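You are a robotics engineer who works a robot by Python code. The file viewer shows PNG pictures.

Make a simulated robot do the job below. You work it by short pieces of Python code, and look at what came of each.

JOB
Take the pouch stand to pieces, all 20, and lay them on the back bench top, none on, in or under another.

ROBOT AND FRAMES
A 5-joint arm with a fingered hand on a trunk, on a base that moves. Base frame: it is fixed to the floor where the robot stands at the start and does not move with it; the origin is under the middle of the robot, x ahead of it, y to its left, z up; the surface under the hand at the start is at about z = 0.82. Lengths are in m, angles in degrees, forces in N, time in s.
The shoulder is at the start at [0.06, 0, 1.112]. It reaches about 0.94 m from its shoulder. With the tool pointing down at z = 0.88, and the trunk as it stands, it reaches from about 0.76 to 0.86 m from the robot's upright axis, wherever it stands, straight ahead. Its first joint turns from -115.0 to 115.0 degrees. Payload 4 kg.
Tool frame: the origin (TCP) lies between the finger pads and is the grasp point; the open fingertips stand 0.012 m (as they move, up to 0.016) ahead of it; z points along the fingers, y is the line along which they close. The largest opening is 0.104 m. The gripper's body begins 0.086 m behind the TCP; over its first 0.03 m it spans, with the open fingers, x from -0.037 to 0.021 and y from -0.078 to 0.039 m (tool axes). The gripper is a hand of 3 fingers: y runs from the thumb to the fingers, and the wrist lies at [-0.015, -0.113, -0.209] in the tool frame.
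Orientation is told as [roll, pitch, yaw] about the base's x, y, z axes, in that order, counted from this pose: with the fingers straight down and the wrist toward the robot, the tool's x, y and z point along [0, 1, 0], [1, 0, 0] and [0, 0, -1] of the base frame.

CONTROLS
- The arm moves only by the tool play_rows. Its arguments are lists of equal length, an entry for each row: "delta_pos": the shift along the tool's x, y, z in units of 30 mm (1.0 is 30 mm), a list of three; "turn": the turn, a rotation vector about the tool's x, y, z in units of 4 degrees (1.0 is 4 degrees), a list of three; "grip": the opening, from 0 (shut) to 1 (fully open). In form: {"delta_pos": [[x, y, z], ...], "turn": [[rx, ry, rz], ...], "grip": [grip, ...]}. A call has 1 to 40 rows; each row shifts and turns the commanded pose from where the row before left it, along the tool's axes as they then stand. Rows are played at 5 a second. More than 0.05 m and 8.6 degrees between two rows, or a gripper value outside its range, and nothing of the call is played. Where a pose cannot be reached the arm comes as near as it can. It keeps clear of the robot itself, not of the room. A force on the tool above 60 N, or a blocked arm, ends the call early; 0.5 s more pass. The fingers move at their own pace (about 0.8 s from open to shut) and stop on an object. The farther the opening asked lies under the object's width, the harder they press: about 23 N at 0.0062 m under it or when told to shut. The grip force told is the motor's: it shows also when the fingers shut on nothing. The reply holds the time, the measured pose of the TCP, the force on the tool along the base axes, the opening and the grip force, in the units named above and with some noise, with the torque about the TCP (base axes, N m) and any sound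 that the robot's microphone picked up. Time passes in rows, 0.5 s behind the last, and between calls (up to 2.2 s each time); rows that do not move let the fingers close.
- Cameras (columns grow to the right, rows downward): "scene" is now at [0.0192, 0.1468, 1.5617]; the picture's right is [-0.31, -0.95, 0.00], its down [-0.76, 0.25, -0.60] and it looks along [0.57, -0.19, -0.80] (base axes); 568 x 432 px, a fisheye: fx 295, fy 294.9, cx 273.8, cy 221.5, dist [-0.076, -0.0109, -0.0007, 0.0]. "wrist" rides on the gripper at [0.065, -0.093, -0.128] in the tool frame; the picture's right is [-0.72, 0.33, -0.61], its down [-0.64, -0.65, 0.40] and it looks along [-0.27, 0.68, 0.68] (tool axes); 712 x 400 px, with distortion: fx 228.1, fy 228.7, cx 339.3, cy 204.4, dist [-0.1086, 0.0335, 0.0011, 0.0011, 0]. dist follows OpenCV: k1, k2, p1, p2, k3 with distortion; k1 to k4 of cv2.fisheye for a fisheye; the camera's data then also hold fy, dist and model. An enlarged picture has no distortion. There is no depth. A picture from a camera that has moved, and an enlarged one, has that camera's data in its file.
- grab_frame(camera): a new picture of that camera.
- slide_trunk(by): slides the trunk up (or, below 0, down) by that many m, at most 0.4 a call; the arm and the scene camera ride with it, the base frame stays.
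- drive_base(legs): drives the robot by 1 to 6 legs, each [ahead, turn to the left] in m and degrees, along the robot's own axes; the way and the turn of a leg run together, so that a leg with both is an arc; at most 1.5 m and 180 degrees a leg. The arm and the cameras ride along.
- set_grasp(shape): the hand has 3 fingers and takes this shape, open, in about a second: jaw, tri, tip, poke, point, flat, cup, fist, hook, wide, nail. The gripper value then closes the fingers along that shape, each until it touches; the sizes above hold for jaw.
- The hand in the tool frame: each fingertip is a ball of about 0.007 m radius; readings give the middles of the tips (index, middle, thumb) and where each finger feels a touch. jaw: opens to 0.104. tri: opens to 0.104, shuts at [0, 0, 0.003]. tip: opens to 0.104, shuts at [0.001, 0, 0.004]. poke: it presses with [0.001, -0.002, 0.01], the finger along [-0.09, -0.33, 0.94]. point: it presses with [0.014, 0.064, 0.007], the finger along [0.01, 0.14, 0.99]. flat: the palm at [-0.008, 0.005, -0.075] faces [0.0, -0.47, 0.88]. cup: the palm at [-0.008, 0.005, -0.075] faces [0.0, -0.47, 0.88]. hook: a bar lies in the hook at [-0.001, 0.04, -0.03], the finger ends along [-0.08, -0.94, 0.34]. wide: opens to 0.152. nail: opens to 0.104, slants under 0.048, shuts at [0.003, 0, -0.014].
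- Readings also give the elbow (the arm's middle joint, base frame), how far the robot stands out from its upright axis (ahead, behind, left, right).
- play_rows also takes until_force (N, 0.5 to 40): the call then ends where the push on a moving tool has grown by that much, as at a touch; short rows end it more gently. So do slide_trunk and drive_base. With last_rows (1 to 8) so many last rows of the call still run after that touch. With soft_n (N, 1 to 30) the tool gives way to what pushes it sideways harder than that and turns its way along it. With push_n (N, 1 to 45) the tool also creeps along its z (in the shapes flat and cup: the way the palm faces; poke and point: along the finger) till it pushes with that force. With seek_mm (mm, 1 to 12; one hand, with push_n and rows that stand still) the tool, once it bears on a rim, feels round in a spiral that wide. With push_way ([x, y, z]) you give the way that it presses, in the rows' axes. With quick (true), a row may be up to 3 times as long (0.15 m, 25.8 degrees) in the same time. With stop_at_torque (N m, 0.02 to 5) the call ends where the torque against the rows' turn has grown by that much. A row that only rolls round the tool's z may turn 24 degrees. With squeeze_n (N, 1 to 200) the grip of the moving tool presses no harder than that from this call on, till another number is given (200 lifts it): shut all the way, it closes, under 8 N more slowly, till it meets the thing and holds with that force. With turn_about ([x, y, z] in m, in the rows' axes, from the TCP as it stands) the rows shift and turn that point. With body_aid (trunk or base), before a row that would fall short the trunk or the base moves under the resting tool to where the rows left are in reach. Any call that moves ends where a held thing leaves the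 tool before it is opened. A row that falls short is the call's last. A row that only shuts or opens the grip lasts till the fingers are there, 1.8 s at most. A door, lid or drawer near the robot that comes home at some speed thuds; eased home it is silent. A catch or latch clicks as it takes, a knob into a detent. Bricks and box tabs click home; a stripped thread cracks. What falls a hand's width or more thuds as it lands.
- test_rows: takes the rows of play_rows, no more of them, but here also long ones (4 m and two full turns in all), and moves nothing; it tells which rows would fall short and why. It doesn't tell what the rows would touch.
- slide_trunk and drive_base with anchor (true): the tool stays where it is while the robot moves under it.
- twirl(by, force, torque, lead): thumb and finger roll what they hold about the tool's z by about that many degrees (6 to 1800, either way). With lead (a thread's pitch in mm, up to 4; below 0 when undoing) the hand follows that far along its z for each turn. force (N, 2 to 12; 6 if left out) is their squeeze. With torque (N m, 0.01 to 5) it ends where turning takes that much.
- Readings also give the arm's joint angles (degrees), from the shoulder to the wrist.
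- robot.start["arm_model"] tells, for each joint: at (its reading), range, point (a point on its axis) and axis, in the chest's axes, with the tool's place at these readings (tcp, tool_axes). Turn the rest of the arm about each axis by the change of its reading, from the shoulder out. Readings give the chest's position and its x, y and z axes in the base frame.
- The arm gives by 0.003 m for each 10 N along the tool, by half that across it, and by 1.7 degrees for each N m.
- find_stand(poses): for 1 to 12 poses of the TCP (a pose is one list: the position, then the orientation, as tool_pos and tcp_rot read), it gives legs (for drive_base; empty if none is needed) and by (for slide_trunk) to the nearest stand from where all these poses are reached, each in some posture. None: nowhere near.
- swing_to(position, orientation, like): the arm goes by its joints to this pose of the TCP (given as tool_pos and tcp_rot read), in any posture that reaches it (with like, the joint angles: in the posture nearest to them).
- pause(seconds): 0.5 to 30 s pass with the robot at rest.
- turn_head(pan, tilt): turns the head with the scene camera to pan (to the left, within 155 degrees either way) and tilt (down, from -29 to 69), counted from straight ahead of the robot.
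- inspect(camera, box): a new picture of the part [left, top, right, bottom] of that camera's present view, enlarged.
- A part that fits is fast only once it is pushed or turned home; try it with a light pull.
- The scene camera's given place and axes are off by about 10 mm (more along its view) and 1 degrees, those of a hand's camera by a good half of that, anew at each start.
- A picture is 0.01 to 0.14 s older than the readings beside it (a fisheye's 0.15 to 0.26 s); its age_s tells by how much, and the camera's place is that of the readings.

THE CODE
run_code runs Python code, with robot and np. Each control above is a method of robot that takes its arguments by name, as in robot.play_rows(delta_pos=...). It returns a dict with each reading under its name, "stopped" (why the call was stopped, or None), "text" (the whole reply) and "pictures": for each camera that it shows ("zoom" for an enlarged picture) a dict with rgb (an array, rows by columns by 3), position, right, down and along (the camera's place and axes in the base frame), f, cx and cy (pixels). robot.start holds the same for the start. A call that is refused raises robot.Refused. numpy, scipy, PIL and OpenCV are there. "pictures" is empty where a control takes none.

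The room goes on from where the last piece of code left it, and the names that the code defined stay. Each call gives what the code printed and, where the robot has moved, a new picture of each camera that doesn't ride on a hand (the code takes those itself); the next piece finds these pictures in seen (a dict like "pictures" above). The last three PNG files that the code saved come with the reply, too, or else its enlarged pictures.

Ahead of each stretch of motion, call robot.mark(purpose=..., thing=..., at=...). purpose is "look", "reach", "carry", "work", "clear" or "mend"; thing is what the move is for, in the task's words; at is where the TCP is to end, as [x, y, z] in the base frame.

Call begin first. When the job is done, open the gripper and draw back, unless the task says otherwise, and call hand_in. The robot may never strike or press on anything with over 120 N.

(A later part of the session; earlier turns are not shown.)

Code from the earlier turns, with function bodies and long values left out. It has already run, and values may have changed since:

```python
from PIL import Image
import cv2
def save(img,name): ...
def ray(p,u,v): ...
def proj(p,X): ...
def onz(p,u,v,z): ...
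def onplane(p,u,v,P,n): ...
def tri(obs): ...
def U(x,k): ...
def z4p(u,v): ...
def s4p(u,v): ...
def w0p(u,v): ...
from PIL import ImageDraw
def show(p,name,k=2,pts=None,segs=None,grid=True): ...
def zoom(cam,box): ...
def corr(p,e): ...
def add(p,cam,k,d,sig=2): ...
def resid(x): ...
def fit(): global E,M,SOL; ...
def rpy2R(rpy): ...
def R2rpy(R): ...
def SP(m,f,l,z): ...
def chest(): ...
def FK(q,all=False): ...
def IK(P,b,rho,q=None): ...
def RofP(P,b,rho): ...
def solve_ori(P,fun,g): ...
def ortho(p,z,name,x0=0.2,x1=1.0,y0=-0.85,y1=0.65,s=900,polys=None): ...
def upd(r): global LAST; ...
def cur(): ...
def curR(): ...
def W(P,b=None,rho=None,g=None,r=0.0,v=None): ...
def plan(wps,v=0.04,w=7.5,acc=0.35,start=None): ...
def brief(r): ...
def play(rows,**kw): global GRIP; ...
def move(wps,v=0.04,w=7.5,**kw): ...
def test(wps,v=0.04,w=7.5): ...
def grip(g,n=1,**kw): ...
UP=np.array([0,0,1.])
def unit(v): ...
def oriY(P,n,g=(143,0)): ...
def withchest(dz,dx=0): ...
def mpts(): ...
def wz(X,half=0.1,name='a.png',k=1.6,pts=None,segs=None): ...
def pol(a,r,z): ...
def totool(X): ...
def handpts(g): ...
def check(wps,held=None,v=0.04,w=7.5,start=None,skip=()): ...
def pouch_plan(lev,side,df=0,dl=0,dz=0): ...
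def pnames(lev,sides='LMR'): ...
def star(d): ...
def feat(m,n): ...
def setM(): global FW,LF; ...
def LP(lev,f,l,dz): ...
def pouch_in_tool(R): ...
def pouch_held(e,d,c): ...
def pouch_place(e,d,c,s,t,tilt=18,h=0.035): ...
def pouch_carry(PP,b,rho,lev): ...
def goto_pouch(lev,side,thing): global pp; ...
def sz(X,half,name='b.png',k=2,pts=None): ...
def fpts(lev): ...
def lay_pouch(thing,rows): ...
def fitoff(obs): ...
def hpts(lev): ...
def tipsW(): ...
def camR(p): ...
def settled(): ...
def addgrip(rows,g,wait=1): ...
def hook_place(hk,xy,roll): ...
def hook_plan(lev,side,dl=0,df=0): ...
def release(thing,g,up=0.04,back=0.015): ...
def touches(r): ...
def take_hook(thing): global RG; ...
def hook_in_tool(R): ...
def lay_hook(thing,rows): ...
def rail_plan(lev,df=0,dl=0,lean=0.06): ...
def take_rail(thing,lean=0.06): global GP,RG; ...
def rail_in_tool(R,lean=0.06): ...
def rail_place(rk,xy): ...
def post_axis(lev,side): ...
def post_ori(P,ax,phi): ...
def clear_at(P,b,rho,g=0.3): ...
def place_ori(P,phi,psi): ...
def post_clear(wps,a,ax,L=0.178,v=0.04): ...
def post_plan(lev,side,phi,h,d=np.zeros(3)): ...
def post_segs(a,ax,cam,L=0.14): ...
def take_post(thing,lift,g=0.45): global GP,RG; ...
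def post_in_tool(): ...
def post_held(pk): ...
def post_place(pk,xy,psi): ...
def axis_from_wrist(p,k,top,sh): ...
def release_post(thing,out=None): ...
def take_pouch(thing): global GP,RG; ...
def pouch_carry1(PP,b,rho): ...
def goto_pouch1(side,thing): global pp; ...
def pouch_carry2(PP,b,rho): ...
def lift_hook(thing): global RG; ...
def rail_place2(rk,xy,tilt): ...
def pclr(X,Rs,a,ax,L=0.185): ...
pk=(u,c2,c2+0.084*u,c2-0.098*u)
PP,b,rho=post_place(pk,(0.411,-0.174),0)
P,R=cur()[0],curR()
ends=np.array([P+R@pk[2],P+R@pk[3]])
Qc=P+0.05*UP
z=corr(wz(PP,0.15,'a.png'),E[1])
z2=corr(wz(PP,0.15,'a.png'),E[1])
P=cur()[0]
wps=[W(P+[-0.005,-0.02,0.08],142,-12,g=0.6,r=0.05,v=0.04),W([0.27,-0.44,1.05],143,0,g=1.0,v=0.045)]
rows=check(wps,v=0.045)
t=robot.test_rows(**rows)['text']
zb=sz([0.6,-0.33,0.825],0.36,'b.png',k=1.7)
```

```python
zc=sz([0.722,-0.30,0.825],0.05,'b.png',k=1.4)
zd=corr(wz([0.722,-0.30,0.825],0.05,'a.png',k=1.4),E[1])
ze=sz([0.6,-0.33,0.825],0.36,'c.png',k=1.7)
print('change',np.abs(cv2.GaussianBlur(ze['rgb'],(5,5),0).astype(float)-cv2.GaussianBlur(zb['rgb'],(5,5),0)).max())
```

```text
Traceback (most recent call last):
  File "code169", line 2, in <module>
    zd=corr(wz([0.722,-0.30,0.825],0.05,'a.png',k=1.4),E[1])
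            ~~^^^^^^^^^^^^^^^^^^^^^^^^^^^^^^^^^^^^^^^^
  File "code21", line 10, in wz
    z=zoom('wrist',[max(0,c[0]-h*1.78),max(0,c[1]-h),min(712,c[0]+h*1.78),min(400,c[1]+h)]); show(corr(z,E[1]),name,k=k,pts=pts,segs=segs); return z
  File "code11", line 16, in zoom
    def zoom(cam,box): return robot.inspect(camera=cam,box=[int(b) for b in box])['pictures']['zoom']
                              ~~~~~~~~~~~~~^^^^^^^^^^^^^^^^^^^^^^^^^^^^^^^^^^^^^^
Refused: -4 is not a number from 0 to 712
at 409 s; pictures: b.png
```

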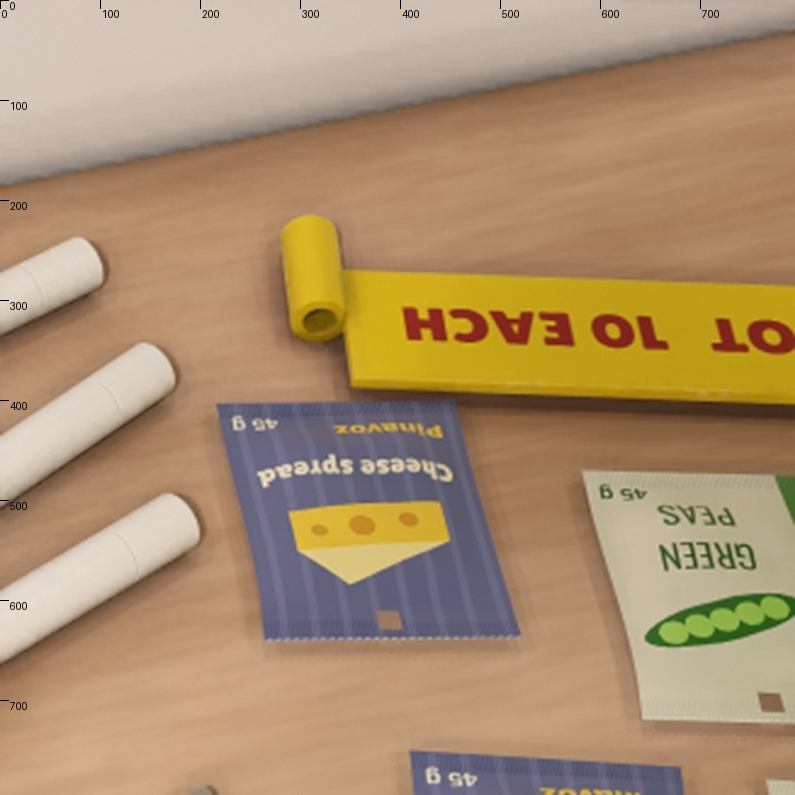

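```python
print({k:round(float(v),4) for k,v in M.items()})
im=Image.fromarray(z2['rgb']); print(im.size)
cr=im.crop((410,30,510,130)).resize((900,900),Image.BICUBIC); d=ImageDraw.Draw(cr)
for i in range(0,900,90): d.text((i,0),str(410+i//9),fill=(0,0,0)); d.text((0,i),str(30+i//9),fill=(0,0,0))
cr.save('a.png')
zc=sz([0.735,-0.295,0.825],0.04,'b.png',k=1.5); print(zc['f'],zc['position'])
zf=sz([0.68,-0.6,0.825],0.04,'c.png',k=1.5)
```

```text
{'X0': 0.5215, 'Y0': 0.1232, 'yaw': -0.0492, 'zb': 0.8294, 'tb': 0.0099, 'Lr': 0.1798, 'dr': 0.0109, 'tr': 0.0136, 'zr1': 0.9885, 'zr2': 1.1419, 'zs': 1.1916, 'Lp': 0.1657, 'zh': 1.2245, 'zhb': 1.1654, 'Lh': 0.1567, 'th': 0.0025, 'Sh': 0.1005, 'hw': 0.0078, 'bf': 0.009, 'bh': 0.0158, 'rz': 0.0057, 'tf': 0.0568, 'tz': 0.0009, 'pf': 0.0319, 'pt': 0.0097, 'pb': -0.1093, 'pw': 0.0452, 'Lb': 0.1853, 'fb': 0.1273, 'lx': -0.0753, 'ly': -0.0006, 'pfb': 0.0395, 'pf1': 0.0308, 'tz1': 0.0044, 'Lhb': 0.1542, 'hx': 0.0003, 'd2': -0.0016, 'dl': -0.0003, 'bb': 0.0119, 'vd': 0.0047, 'ox': -0.0004, 'oy': -0.0001, 'oz': 0.0007, 'oa': 0.0018}
(712, 398)
2118.9 [-0.0223  0.1459  1.5989]
at 409 s; pictures: a.png, b.png, c.png
```

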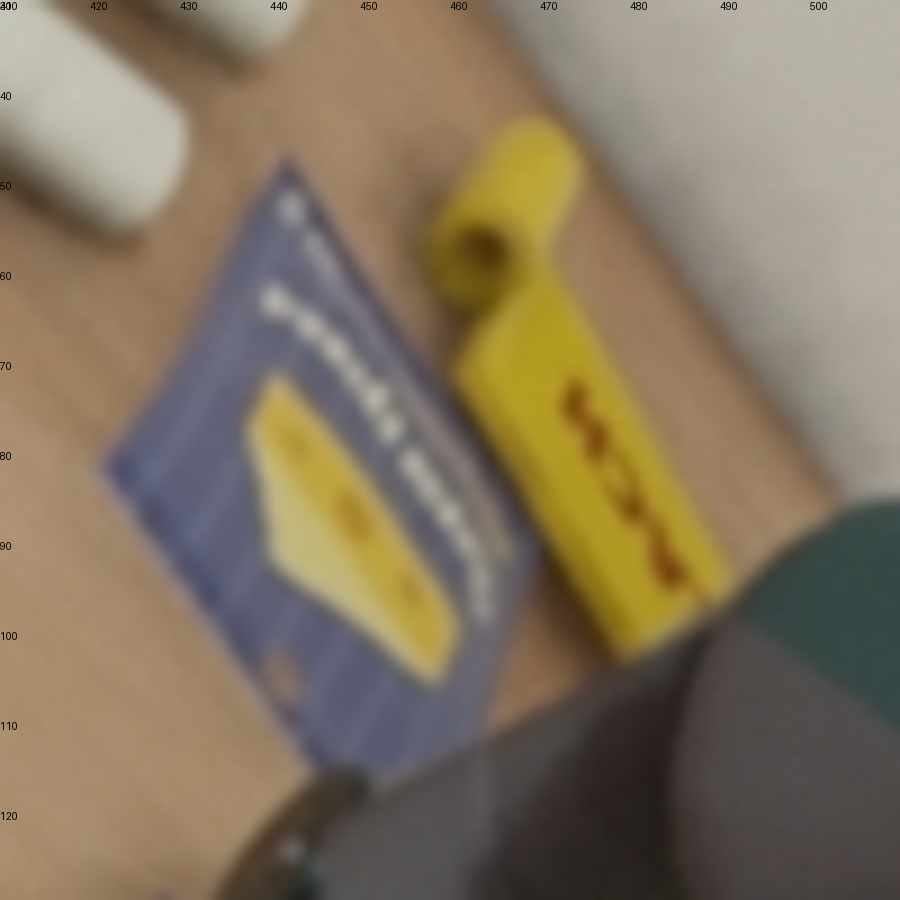

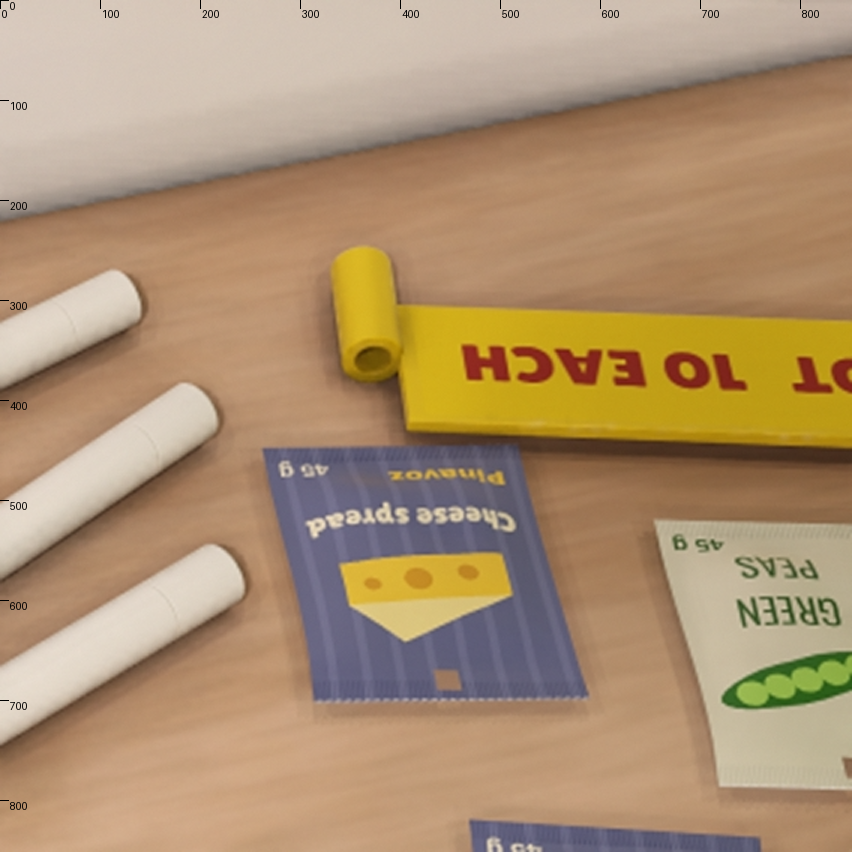

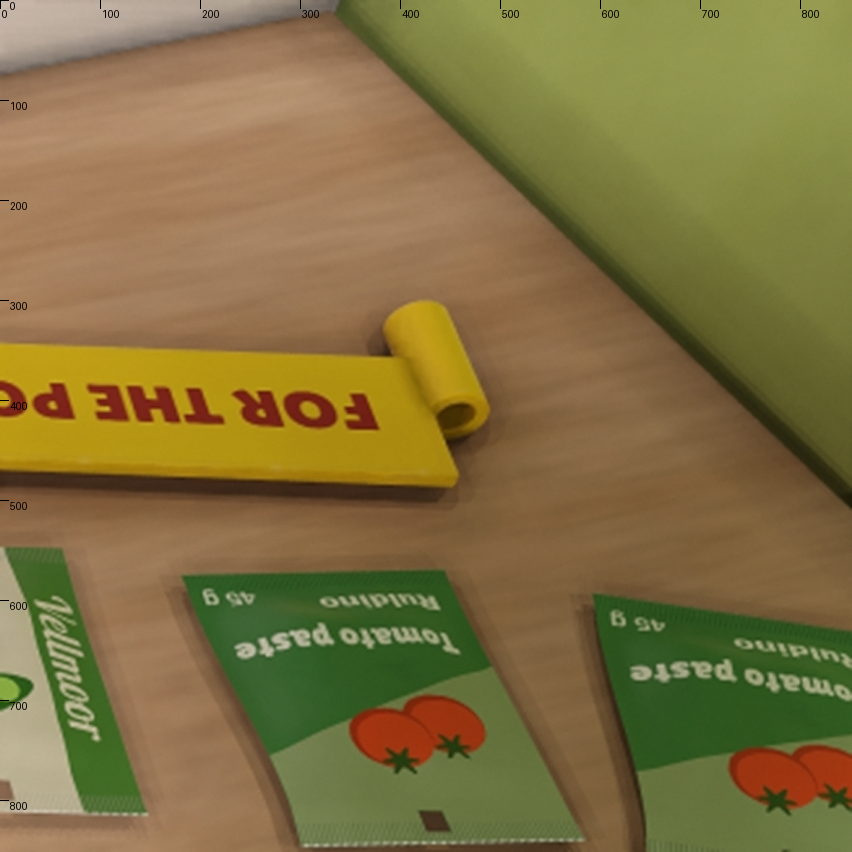

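```python
def wp(x,y): return 410+U(x,9),30+U(y,9)
T={}
for n,(a,b_) in dict(hb=((407,431),(452,380)),pFL=((263,448),(290,150)),pFR=((518,445),(538,548)),pNL=((314,701),(100,466)),hole=((373,357),(482,256))).items():
    X,e=tri([(zc,U(a[0],1.5),U(a[1],1.5)),(z2,*wp(*b_))]); T[n]=X; print(n,X.round(4),np.round(e,4))
for h in (0.8205,0.825,0.83):
    A1=onz(zc,U(407,1.5),U(431,1.5),h); A2=onz(zf,U(456,1.5),U(487,1.5),h); d=unit(A2-A1); n=np.array([-d[1],d[0],0]); n*=np.sign(n[0])
    far=onz(zc,U(398,1.5),U(304,1.5),0.834)
    print(h,A1.round(4),A2.round(4),'len',np.linalg.norm(A2-A1).round(4),'width',((far-A1)@n).round(4),'gap',[((A1-onz(zc,U(518,1.5),U(445,1.5),hp_))@n).round(4) for hp_ in(0.822,0.825,0.828)])
```

```text
hb [ 0.7269 -0.2812  0.8296] [0.0006 0.0006]
pFL [ 0.7284 -0.2273  0.8309] [0.0003 0.0003]
pFR [ 0.7137 -0.3164  0.8283] [0.0006 0.0006]
pNL [ 0.6099 -0.2031  0.8327] [0.0002 0.0002]
hole [ 0.7618 -0.2801  0.8343] [0.0001 0.0001]
0.8205 [ 0.736  -0.2857  0.8205] [ 0.6519 -0.5912  0.8205] len 0.3168 width 0.0532 gap [np.float64(0.0067), np.float64(0.01), np.float64(0.0132)]
0.825 [ 0.7317 -0.2832  0.825 ] [ 0.648  -0.5869  0.825 ] len 0.315 width 0.0581 gap [np.float64(0.0019), np.float64(0.0051), np.float64(0.0083)]
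0.83 [ 0.7268 -0.2805  0.83  ] [ 0.6437 -0.5822  0.83  ] len 0.313 width 0.0635 gap [np.float64(-0.0036), np.float64(-0.0003), np.float64(0.0029)]
at 409 s; pictures: none, as the robot has not moved
```

```python
ze=sz([0.6,-0.33,0.825],0.36,'c.png',k=1.7)
print('change',np.abs(cv2.GaussianBlur(ze['rgb'],(9,9),0).astype(float)-cv2.GaussianBlur(zb['rgb'],(9,9),0)).max())
s=corr(robot.grab_frame(camera='scene')['pictures']['scene'],E[0]); ortho(s,0.828,'o.png',x0=0.22,x1=0.95,y0=-0.78,y1=0.62,s=950)
```

```text
change 2.0
at 409 s; pictures: c.png, o.png
```

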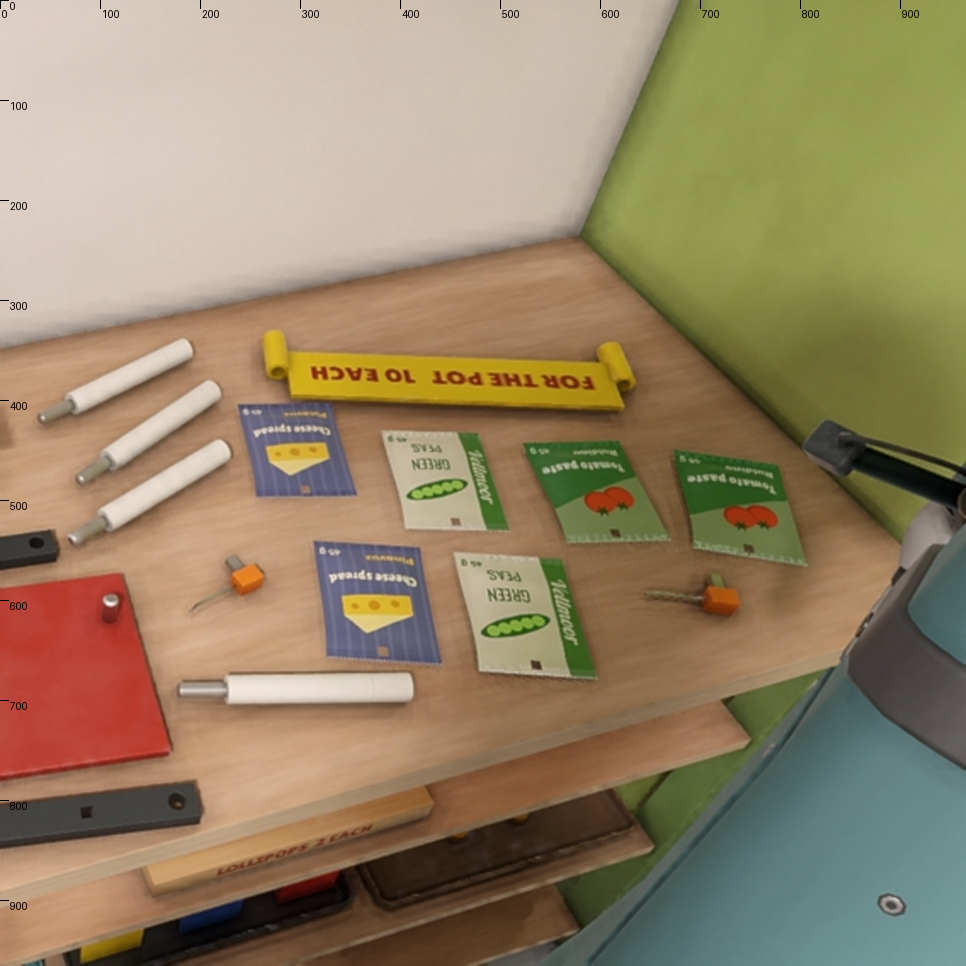

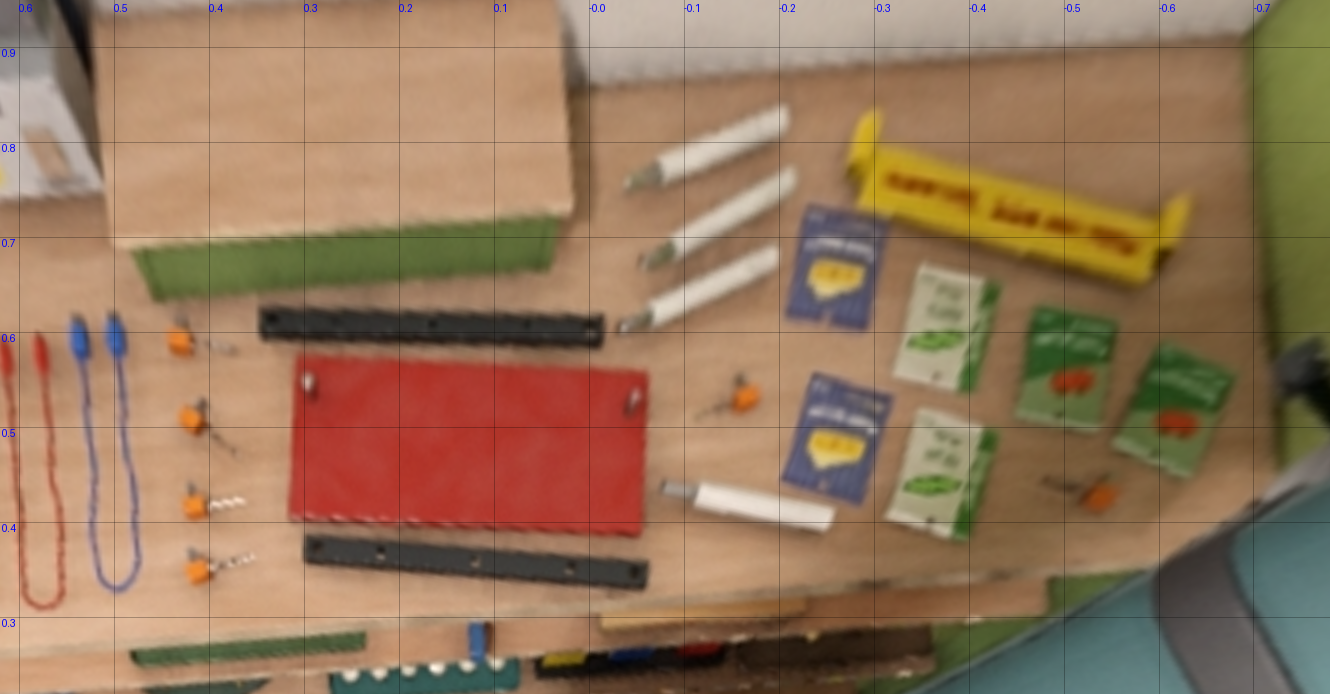

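```python
p1=sz([0.42,-0.2,0.825],0.12,'a.png',k=1.3)
r=robot.pause(seconds=4); print(r['text'][:120])
p2=sz([0.42,-0.2,0.825],0.12,'b.png',k=1.3)
def postpos(p):
    g=p['rgb'].astype(int); m=(g.min(2)>185)&(g.max(2)-g.min(2)<45); n,lab,st,cen=cv2.connectedComponentsWithStats(m.astype(np.uint8)); i=1+np.argmax(st[1:,2]); return onz(p,cen[i][0],cen[i][1],0.8315).round(4)
print(postpos(p1),postpos(p2))
```

```text
time_s: 413.1
tool_pos: [0.2717, -0.4434, 1.0497]
tcp_rot: [-0.2, 0.2, -59.8]
ft_force: [0.3, -0.1, -0.2]
mean force: [-
[ 0.4135 -0.1793  0.8315] [ 0.4135 -0.1793  0.8315]
at 413 s; pictures: scene, a.png, b.png
```

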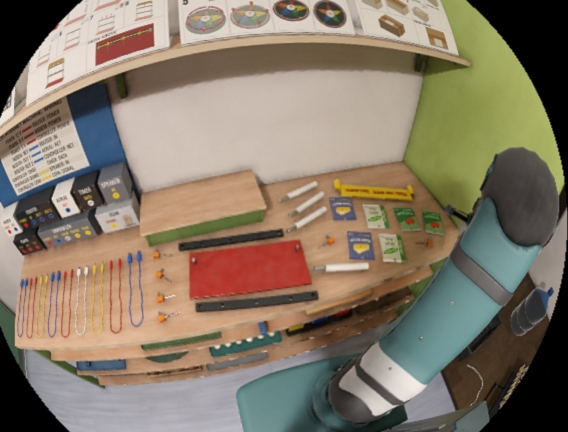

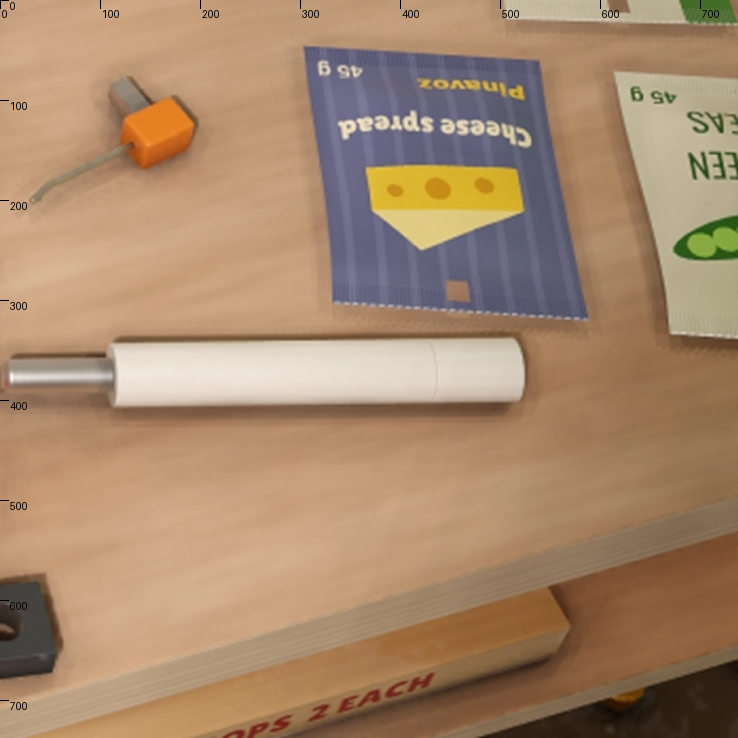

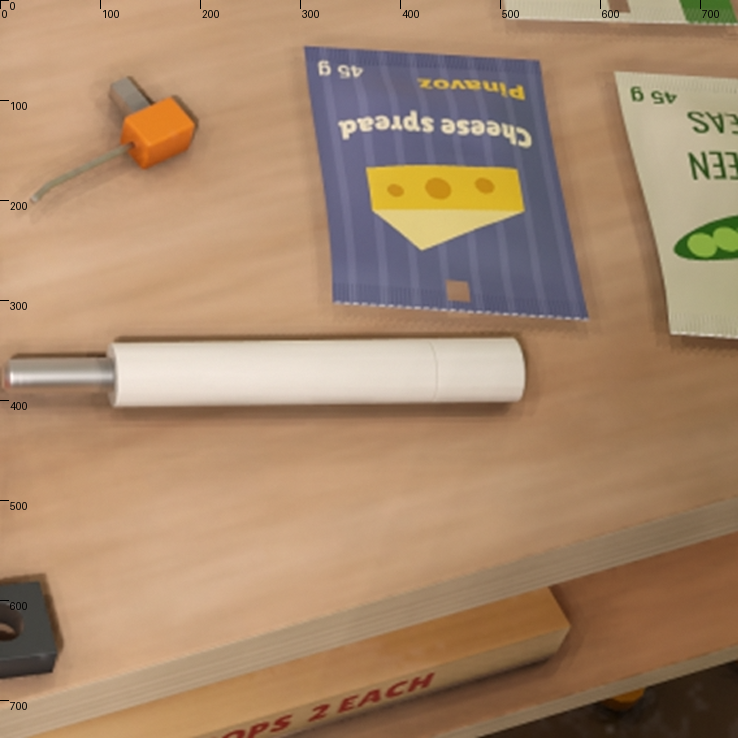

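Request:
hand_in()

```text
Handed in.
```

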